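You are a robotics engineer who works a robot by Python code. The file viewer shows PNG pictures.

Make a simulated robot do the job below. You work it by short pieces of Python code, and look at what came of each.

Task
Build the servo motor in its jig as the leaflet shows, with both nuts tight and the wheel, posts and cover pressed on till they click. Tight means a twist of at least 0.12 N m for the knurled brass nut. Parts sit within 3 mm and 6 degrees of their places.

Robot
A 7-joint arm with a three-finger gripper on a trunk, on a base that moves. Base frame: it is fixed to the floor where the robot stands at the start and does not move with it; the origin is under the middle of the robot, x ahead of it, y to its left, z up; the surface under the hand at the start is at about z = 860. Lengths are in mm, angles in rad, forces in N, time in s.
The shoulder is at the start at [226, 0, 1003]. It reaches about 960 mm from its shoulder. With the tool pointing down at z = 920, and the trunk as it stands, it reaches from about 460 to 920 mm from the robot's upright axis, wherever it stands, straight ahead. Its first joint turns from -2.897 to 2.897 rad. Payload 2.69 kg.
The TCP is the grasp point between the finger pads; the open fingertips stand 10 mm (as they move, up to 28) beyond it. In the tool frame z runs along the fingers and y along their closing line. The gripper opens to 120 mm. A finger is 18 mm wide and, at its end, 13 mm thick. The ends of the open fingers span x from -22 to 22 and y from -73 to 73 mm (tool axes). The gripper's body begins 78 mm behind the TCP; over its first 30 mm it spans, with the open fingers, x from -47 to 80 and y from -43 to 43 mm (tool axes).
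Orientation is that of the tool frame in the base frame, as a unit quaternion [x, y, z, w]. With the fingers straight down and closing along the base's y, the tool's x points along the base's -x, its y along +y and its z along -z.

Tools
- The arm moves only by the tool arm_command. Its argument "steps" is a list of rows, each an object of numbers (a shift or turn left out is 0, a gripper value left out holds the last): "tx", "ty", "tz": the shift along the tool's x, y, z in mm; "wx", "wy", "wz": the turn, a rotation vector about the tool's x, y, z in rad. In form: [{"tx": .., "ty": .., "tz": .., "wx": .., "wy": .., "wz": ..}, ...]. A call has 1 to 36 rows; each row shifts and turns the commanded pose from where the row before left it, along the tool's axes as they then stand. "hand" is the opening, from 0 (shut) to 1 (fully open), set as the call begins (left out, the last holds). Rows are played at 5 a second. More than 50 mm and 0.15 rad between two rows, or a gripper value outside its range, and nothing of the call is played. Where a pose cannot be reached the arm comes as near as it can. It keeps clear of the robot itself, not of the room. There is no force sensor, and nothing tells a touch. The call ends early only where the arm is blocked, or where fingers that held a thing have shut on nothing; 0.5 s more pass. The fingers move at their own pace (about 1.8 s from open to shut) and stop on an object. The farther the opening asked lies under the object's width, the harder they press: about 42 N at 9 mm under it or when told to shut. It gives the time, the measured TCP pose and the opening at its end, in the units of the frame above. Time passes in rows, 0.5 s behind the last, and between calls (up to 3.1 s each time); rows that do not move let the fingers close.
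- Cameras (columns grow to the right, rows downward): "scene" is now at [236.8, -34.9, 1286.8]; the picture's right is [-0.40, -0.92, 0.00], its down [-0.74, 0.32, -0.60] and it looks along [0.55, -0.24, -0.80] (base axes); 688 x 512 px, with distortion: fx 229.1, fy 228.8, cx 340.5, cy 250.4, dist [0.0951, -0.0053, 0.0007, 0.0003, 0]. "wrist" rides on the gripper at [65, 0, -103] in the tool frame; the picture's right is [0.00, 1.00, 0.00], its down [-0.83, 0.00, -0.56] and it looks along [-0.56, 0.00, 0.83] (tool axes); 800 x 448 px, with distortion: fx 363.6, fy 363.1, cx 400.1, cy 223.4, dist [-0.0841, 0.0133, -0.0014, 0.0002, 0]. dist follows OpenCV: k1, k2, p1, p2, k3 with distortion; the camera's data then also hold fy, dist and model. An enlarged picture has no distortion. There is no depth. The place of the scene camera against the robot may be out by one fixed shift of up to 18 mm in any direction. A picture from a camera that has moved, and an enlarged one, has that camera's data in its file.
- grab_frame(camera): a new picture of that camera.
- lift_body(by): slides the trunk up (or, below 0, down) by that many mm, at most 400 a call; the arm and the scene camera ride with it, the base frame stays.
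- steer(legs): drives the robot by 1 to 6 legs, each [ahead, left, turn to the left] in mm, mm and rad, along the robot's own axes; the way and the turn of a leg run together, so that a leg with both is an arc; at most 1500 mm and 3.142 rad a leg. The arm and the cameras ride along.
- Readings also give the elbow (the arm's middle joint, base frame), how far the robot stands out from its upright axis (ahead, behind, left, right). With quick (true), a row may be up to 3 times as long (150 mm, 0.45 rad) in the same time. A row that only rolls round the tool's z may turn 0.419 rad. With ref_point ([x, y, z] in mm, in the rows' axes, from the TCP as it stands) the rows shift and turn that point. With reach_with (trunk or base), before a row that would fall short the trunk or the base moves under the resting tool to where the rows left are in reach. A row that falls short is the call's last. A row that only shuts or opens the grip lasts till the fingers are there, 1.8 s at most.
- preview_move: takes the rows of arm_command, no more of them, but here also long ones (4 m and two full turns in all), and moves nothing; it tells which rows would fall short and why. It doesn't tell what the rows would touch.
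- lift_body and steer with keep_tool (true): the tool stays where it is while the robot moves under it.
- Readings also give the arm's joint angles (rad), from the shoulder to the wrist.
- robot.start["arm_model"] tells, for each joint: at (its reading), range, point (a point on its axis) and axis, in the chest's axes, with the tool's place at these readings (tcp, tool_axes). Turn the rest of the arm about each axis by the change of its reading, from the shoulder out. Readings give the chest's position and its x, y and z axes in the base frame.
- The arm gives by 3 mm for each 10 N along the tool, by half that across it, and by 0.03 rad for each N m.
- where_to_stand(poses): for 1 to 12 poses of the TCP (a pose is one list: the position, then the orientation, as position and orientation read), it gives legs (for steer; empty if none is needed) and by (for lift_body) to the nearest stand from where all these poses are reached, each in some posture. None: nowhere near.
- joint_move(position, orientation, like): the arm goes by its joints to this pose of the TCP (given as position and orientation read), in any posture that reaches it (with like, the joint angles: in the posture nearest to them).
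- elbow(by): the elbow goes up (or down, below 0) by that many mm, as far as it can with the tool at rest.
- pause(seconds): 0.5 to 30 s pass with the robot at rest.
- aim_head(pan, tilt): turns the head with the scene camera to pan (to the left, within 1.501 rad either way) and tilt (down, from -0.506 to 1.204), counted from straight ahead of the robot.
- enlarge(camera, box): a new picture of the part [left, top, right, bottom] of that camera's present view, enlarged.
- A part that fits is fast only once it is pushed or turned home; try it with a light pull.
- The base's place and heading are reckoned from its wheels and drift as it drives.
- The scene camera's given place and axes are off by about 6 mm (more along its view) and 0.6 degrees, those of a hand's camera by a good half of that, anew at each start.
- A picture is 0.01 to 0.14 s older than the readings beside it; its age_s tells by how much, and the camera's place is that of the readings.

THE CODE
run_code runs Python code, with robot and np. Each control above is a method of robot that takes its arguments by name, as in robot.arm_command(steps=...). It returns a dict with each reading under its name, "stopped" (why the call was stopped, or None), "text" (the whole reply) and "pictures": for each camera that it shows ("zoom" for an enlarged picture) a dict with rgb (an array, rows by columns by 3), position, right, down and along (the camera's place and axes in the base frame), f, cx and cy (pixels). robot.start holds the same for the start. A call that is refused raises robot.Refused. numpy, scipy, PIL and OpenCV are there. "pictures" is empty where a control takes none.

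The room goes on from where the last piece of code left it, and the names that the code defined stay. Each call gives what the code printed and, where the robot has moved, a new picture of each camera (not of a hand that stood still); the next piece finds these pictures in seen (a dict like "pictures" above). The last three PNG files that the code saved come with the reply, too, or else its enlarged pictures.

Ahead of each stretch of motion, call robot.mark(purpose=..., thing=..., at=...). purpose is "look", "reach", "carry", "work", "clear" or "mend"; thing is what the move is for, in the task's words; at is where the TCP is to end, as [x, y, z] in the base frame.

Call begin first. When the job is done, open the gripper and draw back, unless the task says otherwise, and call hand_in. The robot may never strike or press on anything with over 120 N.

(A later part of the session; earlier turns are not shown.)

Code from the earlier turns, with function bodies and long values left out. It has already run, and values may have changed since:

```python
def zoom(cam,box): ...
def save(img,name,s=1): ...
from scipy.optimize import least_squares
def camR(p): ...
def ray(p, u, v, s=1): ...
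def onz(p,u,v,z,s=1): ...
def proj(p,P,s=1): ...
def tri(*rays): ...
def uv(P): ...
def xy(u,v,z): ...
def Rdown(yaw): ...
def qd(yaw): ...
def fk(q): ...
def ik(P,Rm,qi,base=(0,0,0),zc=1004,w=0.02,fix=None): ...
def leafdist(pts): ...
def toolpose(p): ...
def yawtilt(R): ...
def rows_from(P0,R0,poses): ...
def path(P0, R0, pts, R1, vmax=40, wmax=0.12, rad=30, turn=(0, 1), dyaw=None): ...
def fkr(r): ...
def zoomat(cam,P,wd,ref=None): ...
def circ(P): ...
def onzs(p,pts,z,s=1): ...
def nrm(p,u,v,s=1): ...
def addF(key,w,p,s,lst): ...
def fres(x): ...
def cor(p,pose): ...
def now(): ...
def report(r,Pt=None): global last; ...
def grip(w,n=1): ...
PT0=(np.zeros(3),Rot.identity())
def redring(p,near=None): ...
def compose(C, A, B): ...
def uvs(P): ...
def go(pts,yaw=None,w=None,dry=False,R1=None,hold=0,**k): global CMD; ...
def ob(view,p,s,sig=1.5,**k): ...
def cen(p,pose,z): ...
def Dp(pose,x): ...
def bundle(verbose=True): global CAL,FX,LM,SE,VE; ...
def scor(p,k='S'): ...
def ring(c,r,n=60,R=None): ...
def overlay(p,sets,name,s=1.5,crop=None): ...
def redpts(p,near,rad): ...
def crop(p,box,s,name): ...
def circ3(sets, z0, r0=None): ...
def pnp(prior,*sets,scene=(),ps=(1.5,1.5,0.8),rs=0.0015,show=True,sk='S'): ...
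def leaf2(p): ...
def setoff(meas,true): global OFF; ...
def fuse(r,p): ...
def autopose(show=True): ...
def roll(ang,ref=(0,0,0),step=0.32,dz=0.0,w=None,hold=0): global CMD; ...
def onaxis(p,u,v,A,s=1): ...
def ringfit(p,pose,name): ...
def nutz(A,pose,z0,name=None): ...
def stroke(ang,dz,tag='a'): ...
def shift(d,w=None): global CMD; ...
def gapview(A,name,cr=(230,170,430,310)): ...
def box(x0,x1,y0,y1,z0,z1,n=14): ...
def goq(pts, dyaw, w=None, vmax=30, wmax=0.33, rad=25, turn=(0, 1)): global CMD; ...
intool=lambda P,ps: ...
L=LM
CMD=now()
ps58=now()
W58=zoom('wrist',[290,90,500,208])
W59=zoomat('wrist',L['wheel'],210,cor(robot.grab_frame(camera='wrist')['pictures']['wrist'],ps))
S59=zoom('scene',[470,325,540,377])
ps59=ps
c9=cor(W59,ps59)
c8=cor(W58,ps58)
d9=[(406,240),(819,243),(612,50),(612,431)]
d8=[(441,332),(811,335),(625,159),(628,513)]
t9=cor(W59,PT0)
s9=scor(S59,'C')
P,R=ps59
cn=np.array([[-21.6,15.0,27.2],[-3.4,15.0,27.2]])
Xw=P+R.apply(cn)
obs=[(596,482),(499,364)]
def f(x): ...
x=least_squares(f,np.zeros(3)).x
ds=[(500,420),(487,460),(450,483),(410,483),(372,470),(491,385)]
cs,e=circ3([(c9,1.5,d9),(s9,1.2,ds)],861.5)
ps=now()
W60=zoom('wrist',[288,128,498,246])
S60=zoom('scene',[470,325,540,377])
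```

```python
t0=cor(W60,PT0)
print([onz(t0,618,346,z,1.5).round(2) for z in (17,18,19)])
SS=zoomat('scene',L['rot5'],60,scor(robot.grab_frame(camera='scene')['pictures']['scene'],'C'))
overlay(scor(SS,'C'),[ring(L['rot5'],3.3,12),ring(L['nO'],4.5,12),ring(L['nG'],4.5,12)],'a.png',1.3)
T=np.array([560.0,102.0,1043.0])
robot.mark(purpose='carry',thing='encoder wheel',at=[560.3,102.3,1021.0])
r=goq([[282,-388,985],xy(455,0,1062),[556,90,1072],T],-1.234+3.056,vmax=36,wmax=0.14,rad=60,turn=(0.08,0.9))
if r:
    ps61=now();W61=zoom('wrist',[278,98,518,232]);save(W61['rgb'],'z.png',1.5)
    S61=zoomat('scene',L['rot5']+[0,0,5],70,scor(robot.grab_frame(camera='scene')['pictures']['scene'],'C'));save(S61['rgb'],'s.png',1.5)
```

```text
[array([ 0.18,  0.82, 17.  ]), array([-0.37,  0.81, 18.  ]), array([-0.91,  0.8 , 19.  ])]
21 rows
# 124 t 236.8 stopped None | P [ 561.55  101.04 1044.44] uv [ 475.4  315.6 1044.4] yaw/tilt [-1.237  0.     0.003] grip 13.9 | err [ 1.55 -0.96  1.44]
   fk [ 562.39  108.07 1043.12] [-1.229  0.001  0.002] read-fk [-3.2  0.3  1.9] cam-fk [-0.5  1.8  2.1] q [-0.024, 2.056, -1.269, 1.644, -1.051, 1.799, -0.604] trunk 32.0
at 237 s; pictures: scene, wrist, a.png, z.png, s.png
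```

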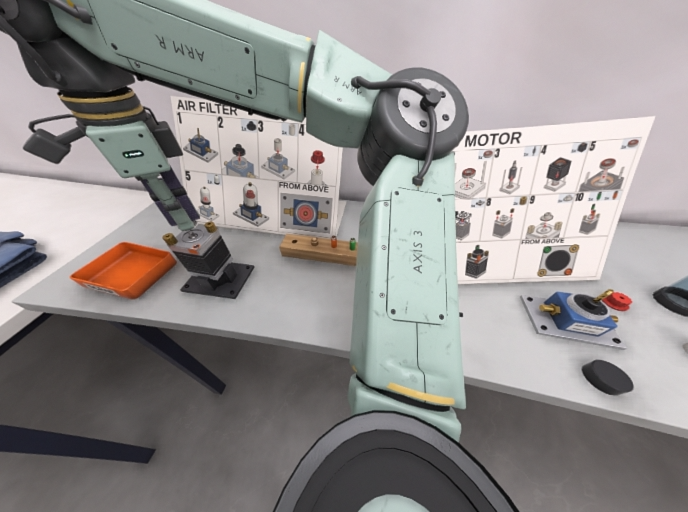

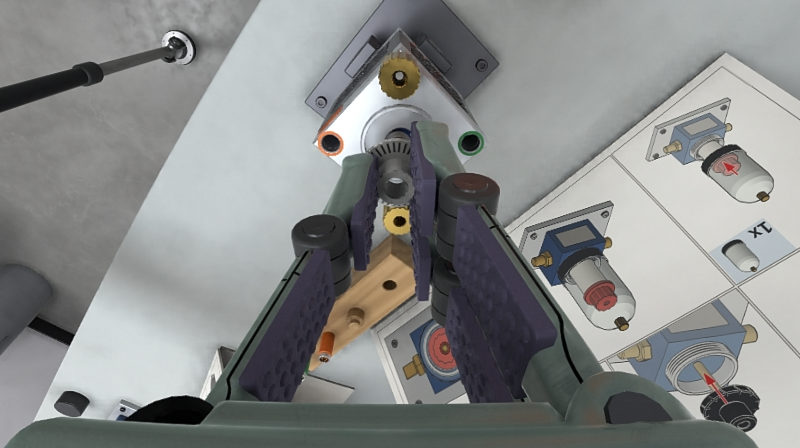

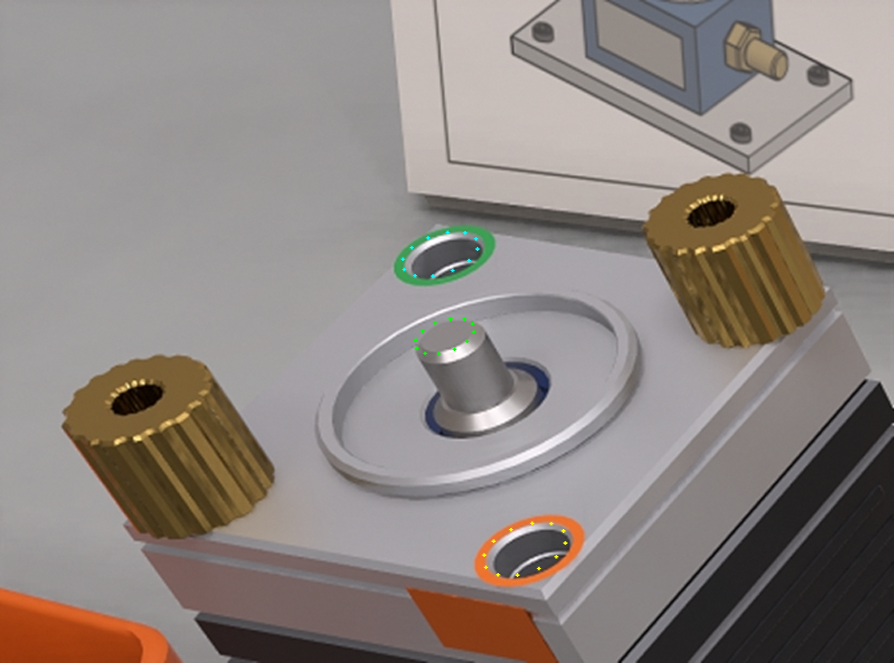

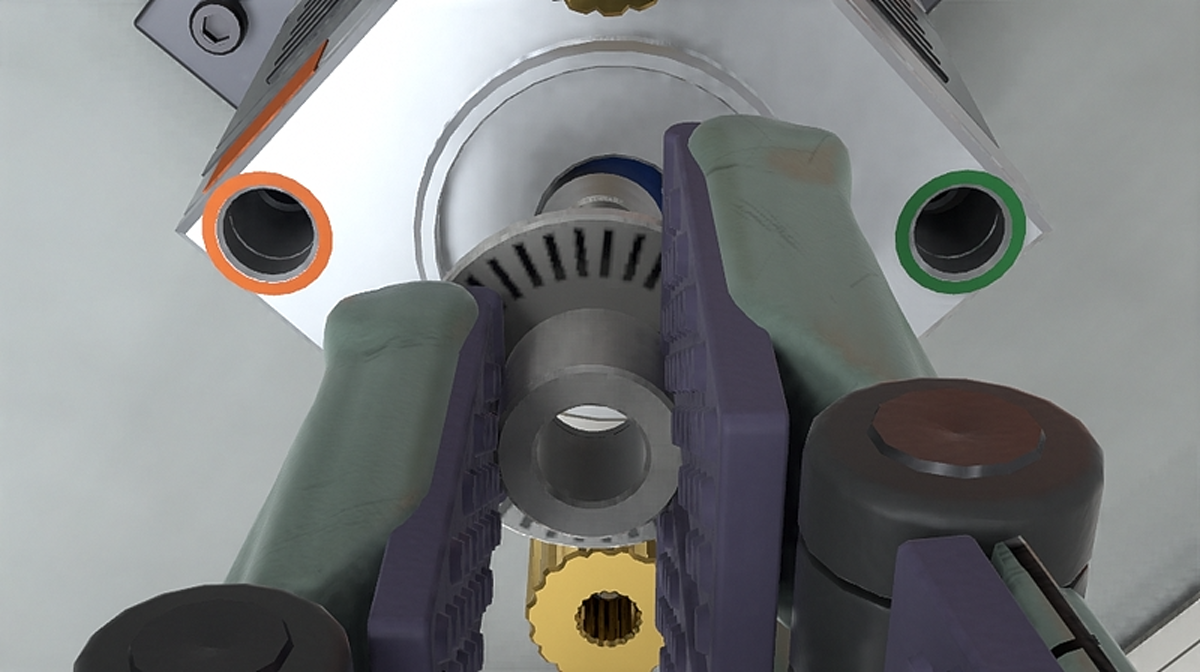

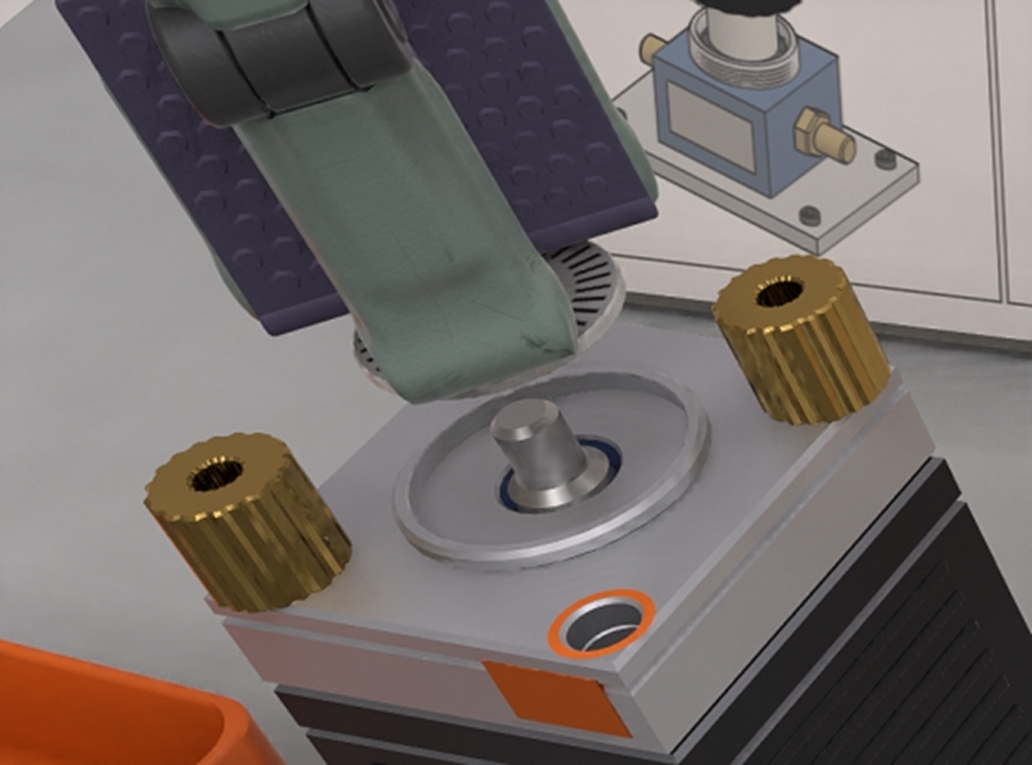

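```python
pa=autopose()
pb=pnp(ps61,(W61,1.5,{'mO':(267.5,233),'mG':(960.5,231.5)}),ps=(2,2,1.5))
t1=cor(W61,PT0)
print([onz(t1,593,456,z,1.5).round(2) for z in (17,18,19)])
print('disc front/back',[(onz(t1,597,220,z,1.5).round(2),onz(t1,590,548,z,1.5).round(2)) for z in (28,29,30)])
for P,R in (pa,pb):
    print('shaft in tool',R.inv().apply(L['rot5']-P).round(2))
P,R=pb
wb=np.array([0,0.8,28.7])
overlay(scor(S61,'C'),[P+R.apply(ring(wb,14.8)),P+R.apply(ring(wb+[0,0,1.8],14.8)),ring(L['rot5'],3.3,12),ring(L['nO'],4.5,12),P+R.apply(np.array([[-21.6,7,25.9],[22.2,7,25.9]]))],'s.png',1.5)
overlay(cor(W61,pb),[ring(L['rot5']-[0,0,9],4,24),ring(L['rot5']-[0,0,11],6,36),ring([561.24,102.82,991],17.5)],'z.png',1.5)
```

```text
rings [['mO'], ['mG']] pnp [ 559.58   99.45 1044.68] [-1.237  0.     0.003] res [-0.3  0.   0.2  0.1]
pnp [ 559.55   99.38 1044.95] [-1.237  0.     0.003] res [-0.1 -0.   0.   0.1]
[array([ 0.16,  1.  , 17.  ]), array([-0.38,  0.99, 18.  ]), array([-0.93,  0.98, 19.  ])]
disc front/back [(array([14.55,  1.27, 28.  ]), array([-14.71,   0.6 ,  28.  ])), (array([14.16,  1.26, 29.  ]), array([-15.32,   0.59,  29.  ])), (array([13.78,  1.25, 30.  ]), array([-15.94,   0.57,  30.  ]))]
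shaft in tool [ 2.39  1.53 45.29]
shaft in tool [ 2.45  1.58 45.56]
at 237 s; pictures: s.png, z.png
```

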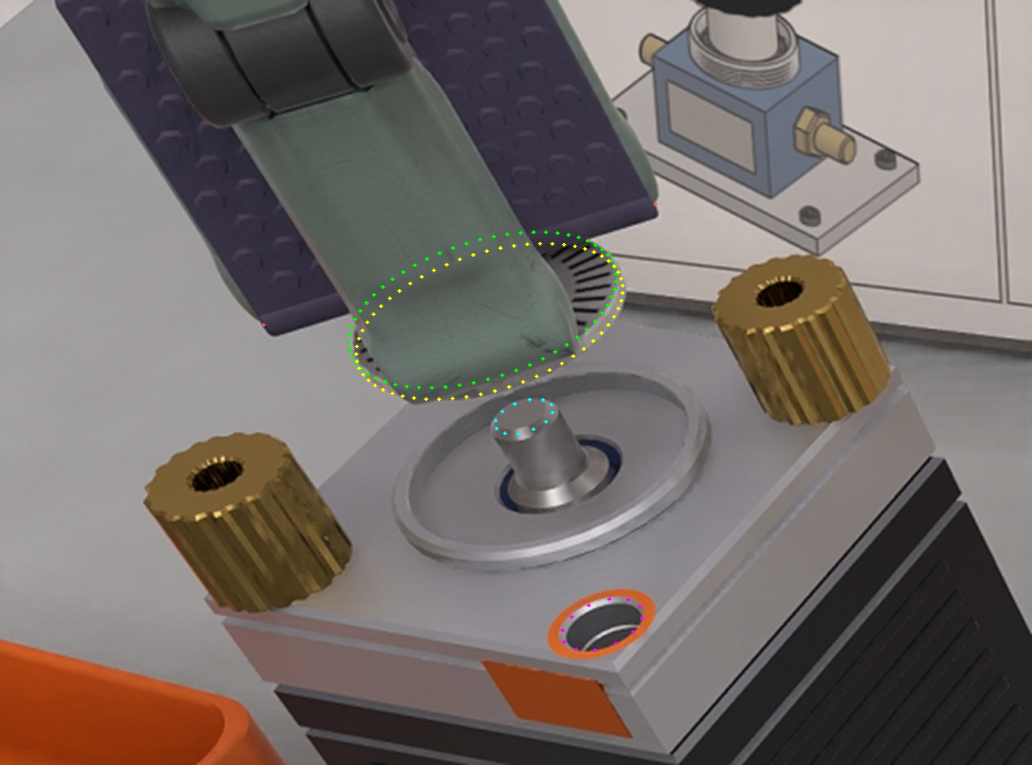

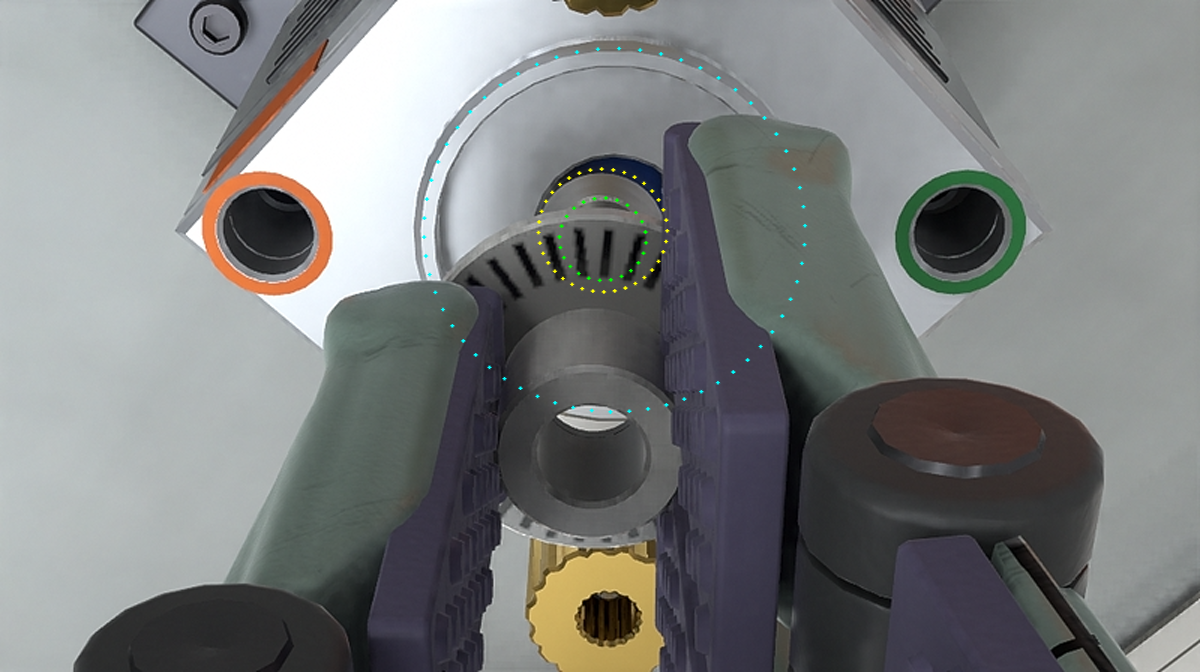

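```python
wb=np.array([-0.1,0.9,30.7])
P,R=pb
d=L['rot5']+[0,0,3.5]-(P+R.apply(wb));print(d)
go([CMD[0]+[d[0],d[1],-5],CMD[0]+d],vmax=5,rad=2)
pa=autopose();P,R=pa;print('bore - shaft',(P+R.apply(wb)-L['rot5']).round(2))
def look(name='z.png',sname='s.png',sc=None,wd=70):
    global Wz,Sz
    Wz=zoom('wrist',[278,98,518,232]);save(Wz['rgb'],name,1.5)
    Sz=zoomat('scene',L['rot5']+[0,0,5] if sc is None else sc,wd,scor(robot.grab_frame(camera='scene')['pictures']['scene'],'C'));save(Sz['rgb'],sname,1.5)
look()
overlay(scor(Sz,'C'),[P+R.apply(ring(wb,14.8)),ring(L['nO'],4.5,12),P+R.apply(np.array([[-21.6,7,25.9],[22.2,7,25.9]]))],'s.png',1.5)
```

```text
[ -0.19    2.678 -11.347]
# 125 t 237.8 stopped None | P [ 561.18  104.18 1032.11] uv [ 473.8  318.3 1032.1] yaw/tilt [-1.239  0.002  0.003] grip 13.9 | err [ 1.37 -0.5   0.45]
   fk [ 561.94  111.67 1030.99] [-1.229  0.002  0.001] read-fk [-1.8  0.2  1.8] cam-fk [-1.7  0.5  1.5] q [-0.028, 2.044, -1.285, 1.665, -1.063, 1.778, -0.592] trunk 32.0
rings [['mO'], ['mG']] pnp [ 559.52  102.87 1032.88] [-1.239  0.002  0.002] res [-0.6  0.2  0.5  0. ]
bore - shaft [0.21 0.79 2.77]
at 238 s; pictures: scene, wrist, z.png, s.png
```

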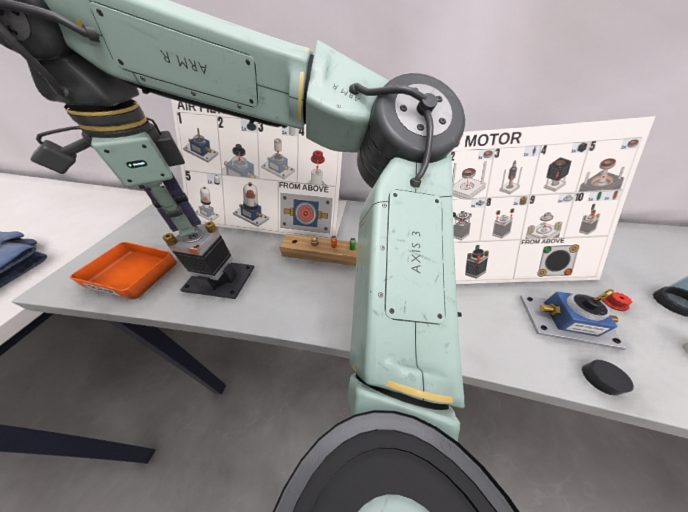

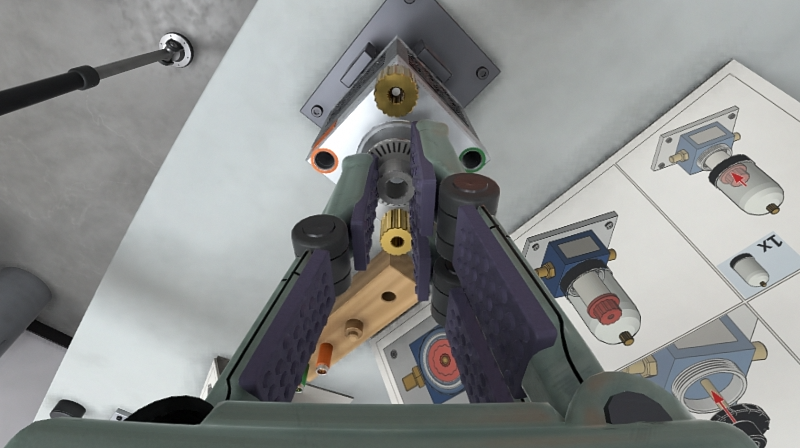

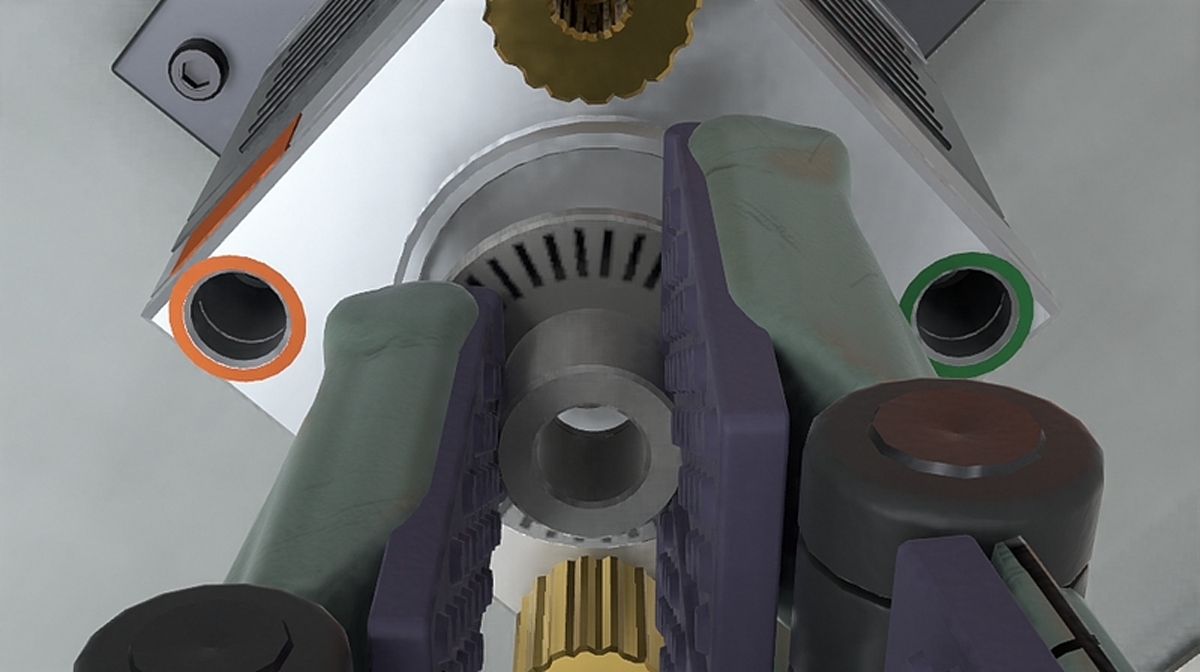

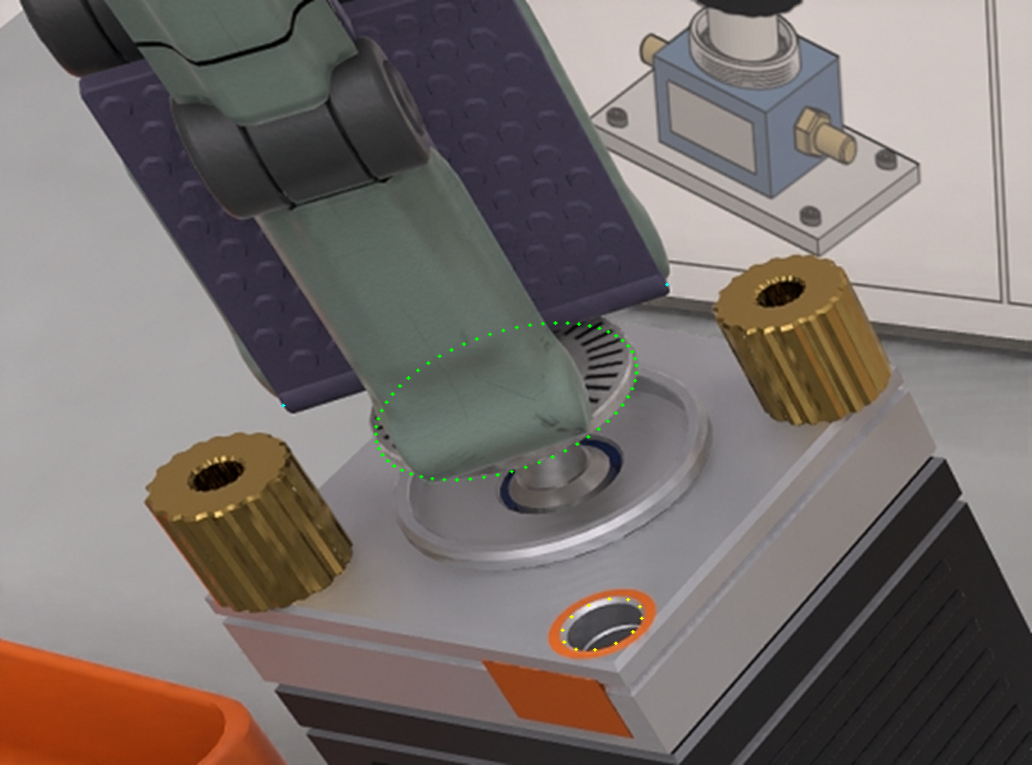

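```python
go([CMD[0]+[-0.05,-0.75,-1.5],CMD[0]+[-0.05,-0.75,-12.5]],vmax=3,rad=1)
pa=autopose();P,R=pa;print('bore - shaft',(P+R.apply(wb)-L['rot5']).round(2))
look()
```

```text
# 126 t 239.2 stopped None | P [ 560.7   103.84 1021.27] uv [ 473.5  317.8 1021.3] yaw/tilt [-1.238  0.002  0.004] grip 13.9 | err [ 0.94 -0.09  2.11]
   fk [ 561.64  110.63 1020.32] [-1.229  0.003  0.001] read-fk [-2.   1.7  1.4] cam-fk [-2.   1.1  1.5] q [-0.021, 2.03, -1.295, 1.689, -1.075, 1.761, -0.585] trunk 32.0
rings [['mO'], ['mG']] pnp [ 558.88  102.56 1021.67] [-1.238  0.002  0.004] res [-0.3  0.2  0.3 -0.1]
bore - shaft [-0.43  0.52 -8.43]
at 239 s; pictures: scene, wrist, z.png, s.png
```

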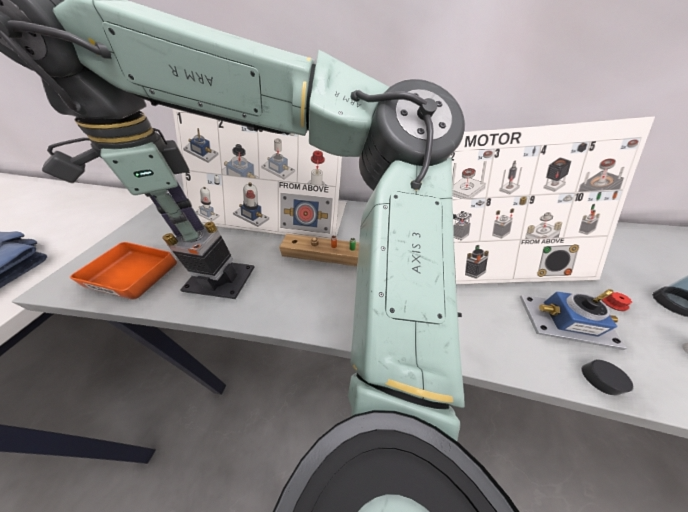

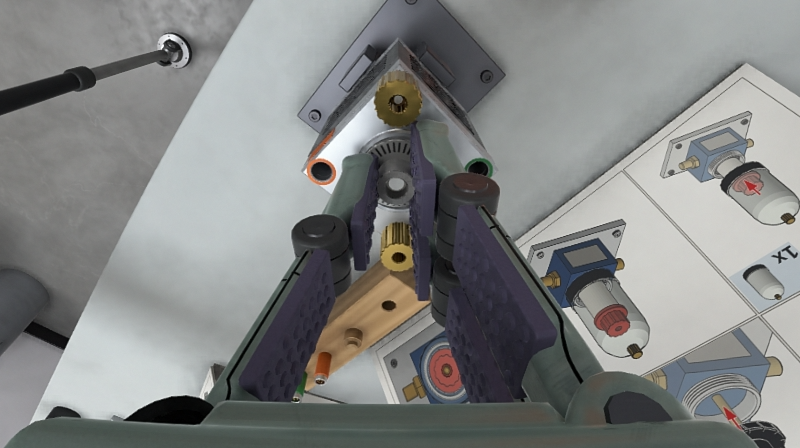

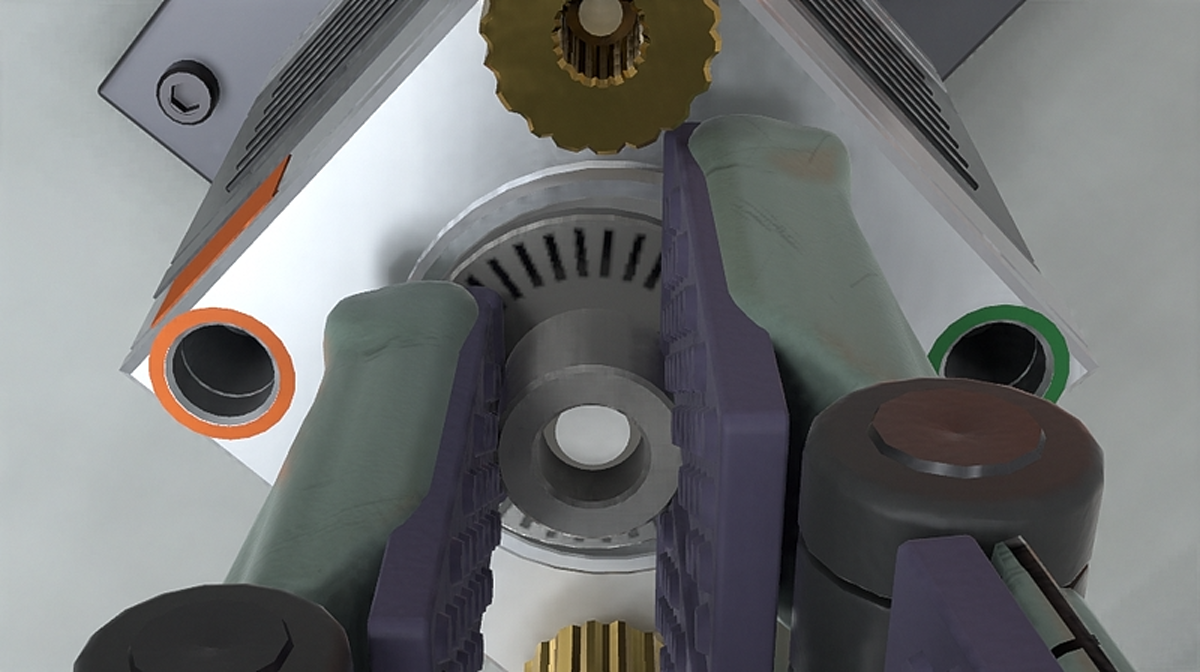

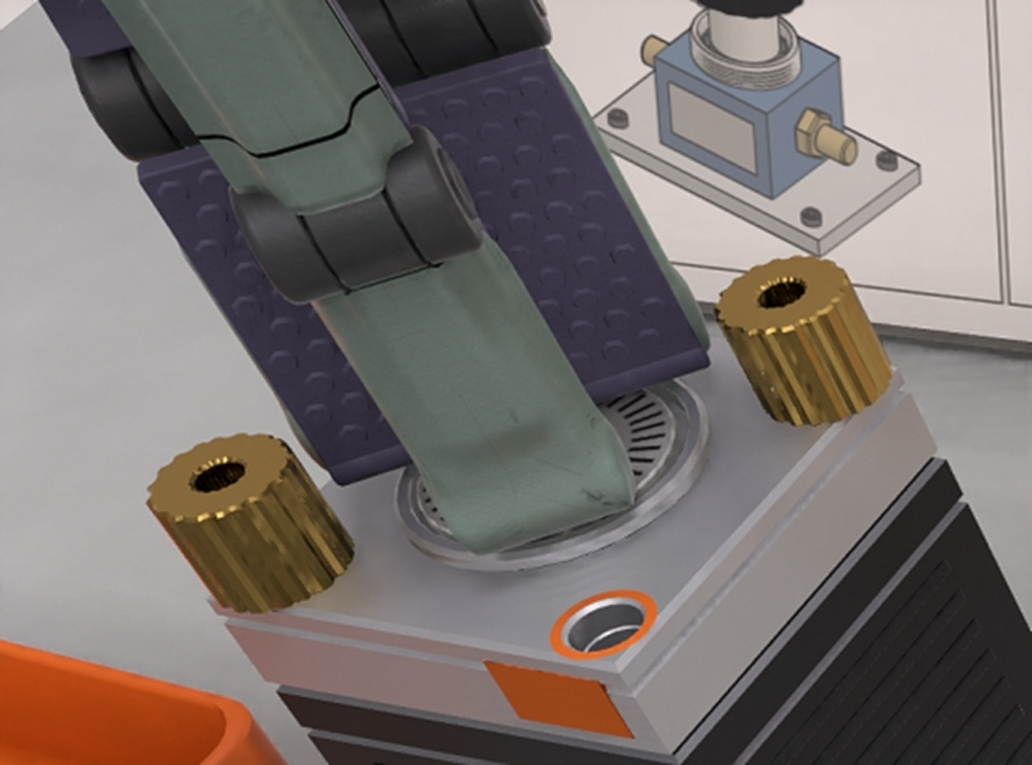

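```python
HB=[330,148,464,223]
h0=zoom('wrist',HB)
robot.mark(purpose='work',thing='encoder wheel',at=[560.3,102.3,1020.0])
go(CMD[0]+[0.2,-0.1,-10.0],vmax=4)
pa=autopose();P,R=pa;print('bore - shaft',(P+R.apply(wb)-L['rot5']).round(2))
h1=zoom('wrist',HB)
look()
save(np.hstack([h0['rgb'][:,200:600],h1['rgb'][:,200:600]]),'a.png',1.5)
```

```text
# 127 t 240.2 stopped None | P [ 559.49  104.29 1021.67] uv [ 472.2  317.7 1021.7] yaw/tilt [-1.238  0.009  0.005] grip 13.9 | err [-0.47  0.46 12.52]
   fk [ 557.97  111.72 1021.47] [-1.227  0.008  0.003] read-fk [1.4 0.7 0.1] cam-fk [1.8 0.2 0.5] q [-0.021, 2.028, -1.295, 1.695, -1.08, 1.756, -0.583] trunk 32.0
rings [['mO'], ['mG']] pnp [ 558.65  102.81 1021.68] [-1.238  0.009  0.005] res [ 0.  -0.1 -0.1  0.1]
bore - shaft [-0.46  0.8  -8.41]
at 240 s; pictures: scene, wrist, z.png, s.png, a.png
```

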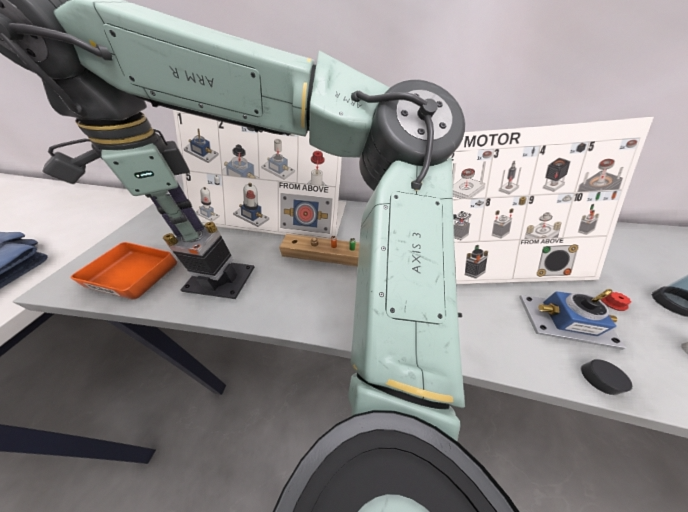

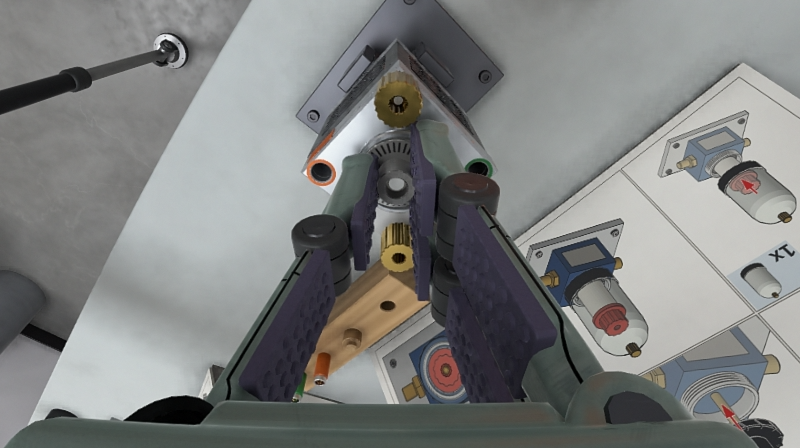

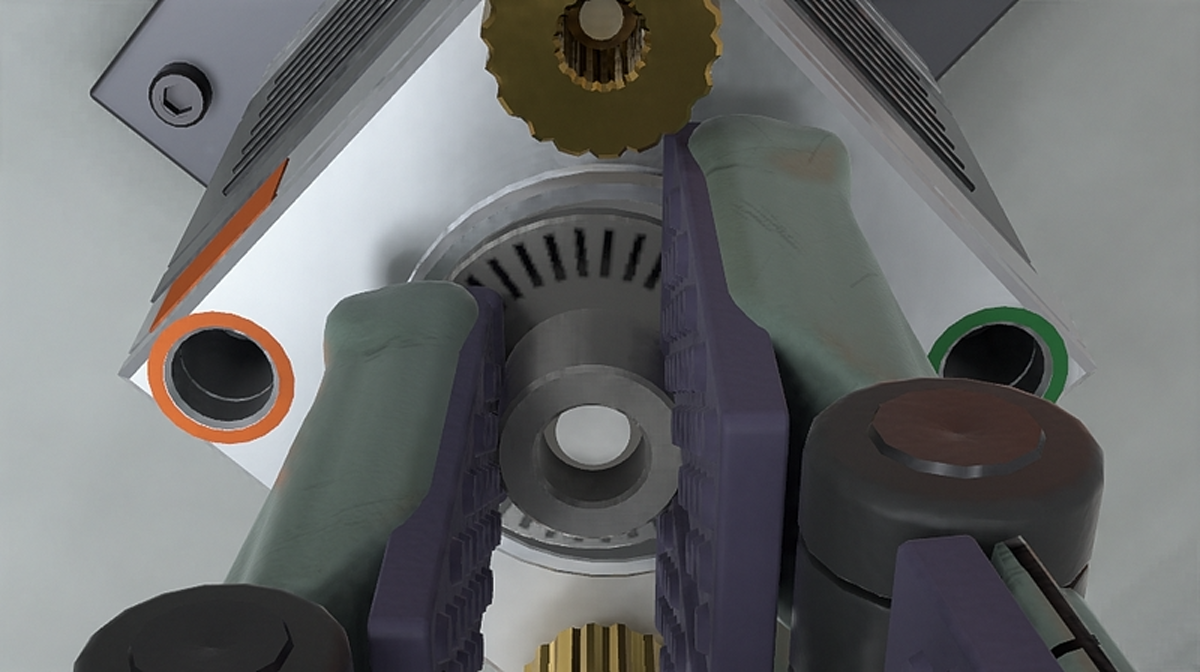

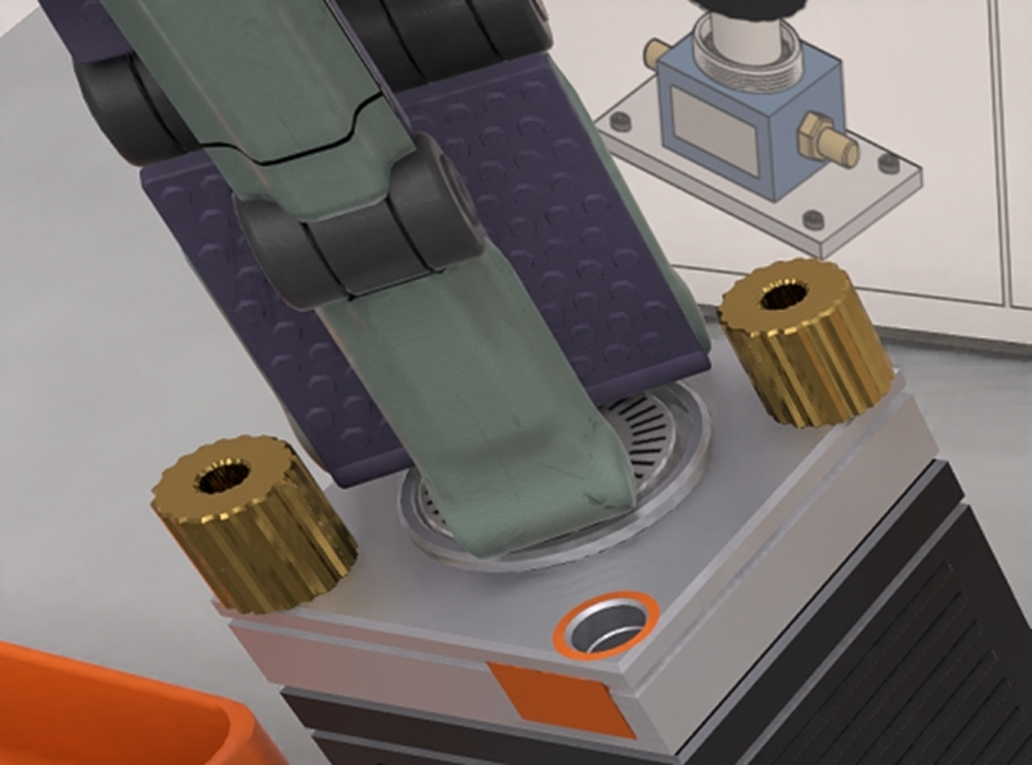

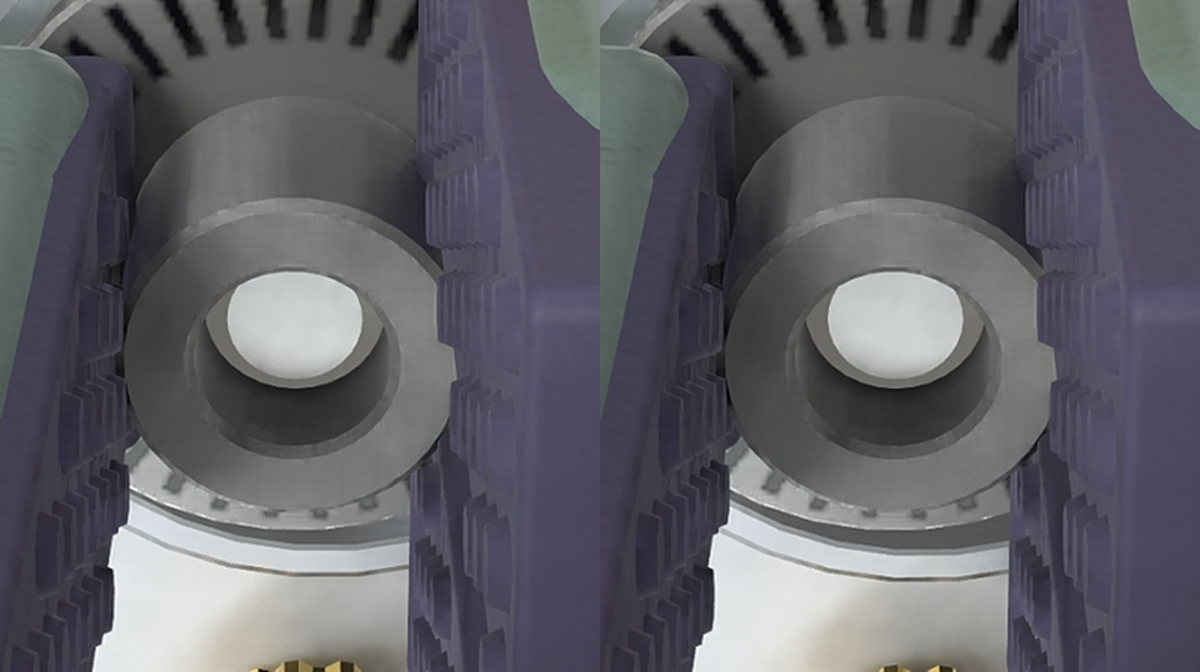

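```python
robot.mark(purpose='work',thing='encoder wheel',at=[560.3,102.3,1023.0])
go(CMD[0]+[0,0,14.5],vmax=6)
pa=autopose();P,R=pa;print('bore - shaft',(P+R.apply(wb)-L['rot5']).round(2))
h2=zoom('wrist',HB)
look()
save(np.hstack([h1['rgb'][:,200:600],h2['rgb'][:,200:600]]),'a.png',1.5)
```

```text
# 128 t 241.5 stopped None | P [ 560.73  103.8  1025.5 ] uv [ 473.5  317.8 1025.5] yaw/tilt [-1.239  0.001  0.003] grip 13.9 | err [ 0.77 -0.03  1.85]
   fk [ 560.18  111.48 1025.62] [-1.229  0.001  0.003] read-fk [ 0.5 -0.1  0.3] cam-fk [-0.1  0.2 -0.6] q [-0.023, 2.033, -1.29, 1.682, -1.07, 1.766, -0.586] trunk 32.0
rings [['mO'], ['mG']] pnp [ 559.22  102.94 1024.45] [-1.239  0.     0.003] res [ 0.7  0.  -0.7 -0.2]
bore - shaft [-0.14  0.89 -5.65]
at 241 s; pictures: scene, wrist, z.png, s.png, a.png
```

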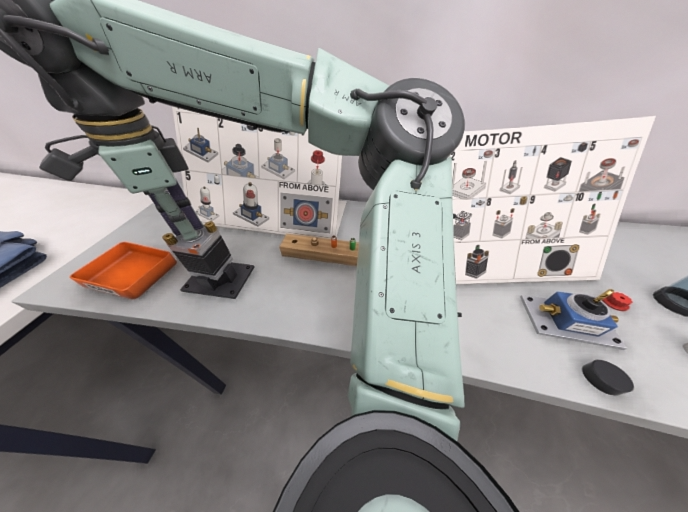

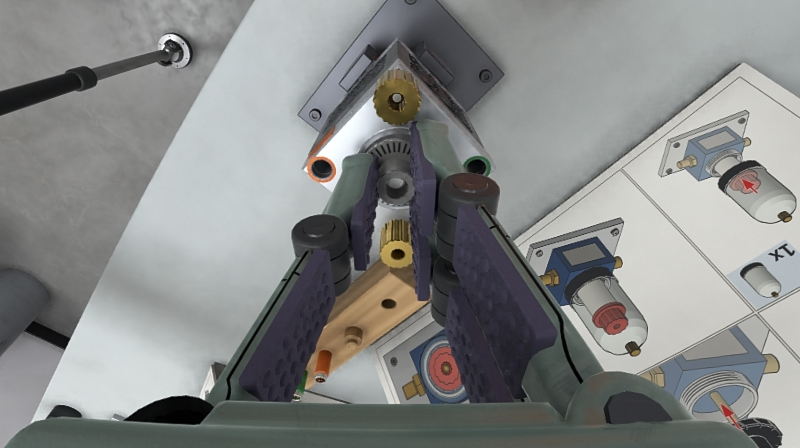

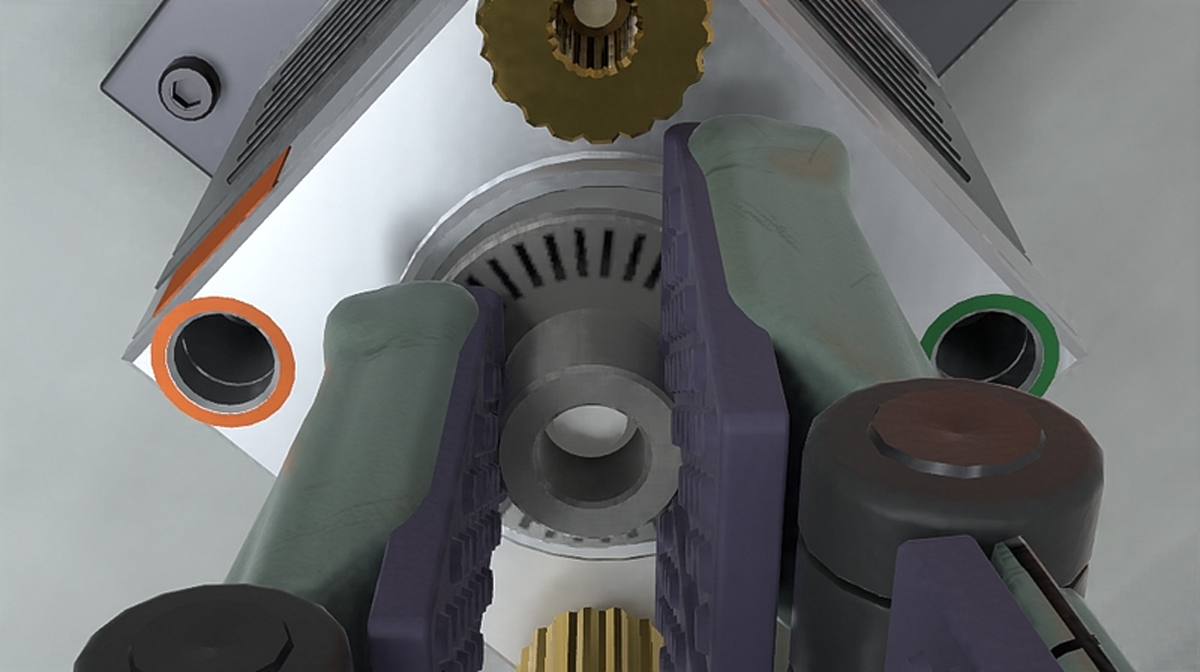

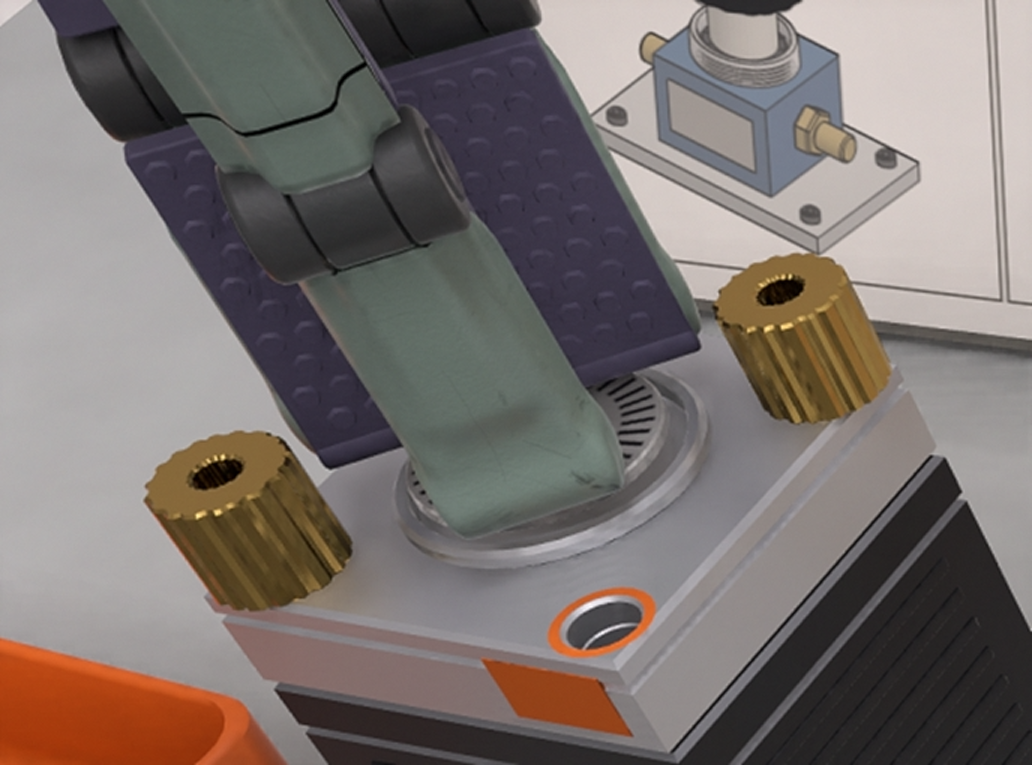

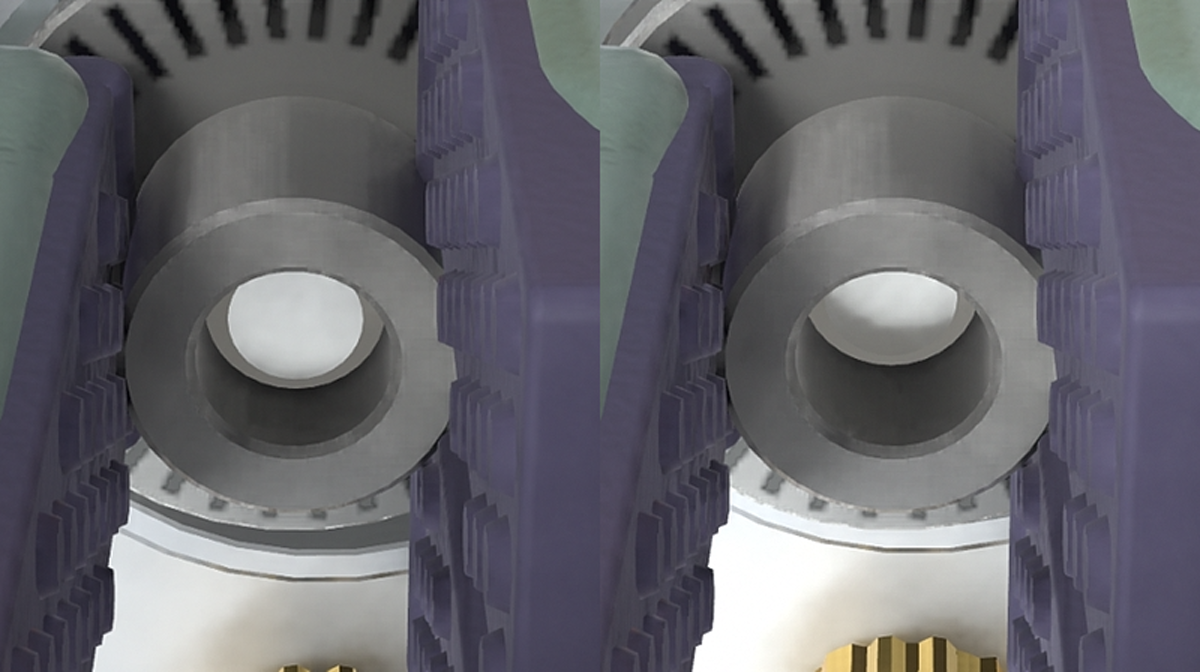

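```python
cw=cor(W61,pb)
for z in (990,991,992):
    print(z,'inner',circ(onzs(cw,[(436,240),(470,130),(540,78),(610,66),(680,78)],z,1.5))[0].round(2),'outer',circ(onzs(cw,[(420,235),(460,115),(540,60),(610,51),(700,68)],z,1.5))[0].round(2))
q=crop(scor(SS,'C'),[230,205,510,400],4,'a.png')
S0=L['rot5']+[0.05,-0.15,0]
overlay(q,[ring(S0,3,16),ring(S0-[0,0,8.4],4,20),ring(S0-[0,0,10.4],6,24),ring([561.24,102.82,991],16,60)],'b.png',1)
z1=zoom('scene',[562,205,612,242]);save(z1['rgb'],'c.png',1.5)
```

```text
990 inner [560.92 102.43  16.06] outer [560.99 102.4   17.6 ]
991 inner [560.79 102.8   15.96] outer [560.86 102.77  17.48]
992 inner [560.65 103.17  15.86] outer [560.73 103.14  17.37]
at 241 s; pictures: a.png, b.png, c.png
```

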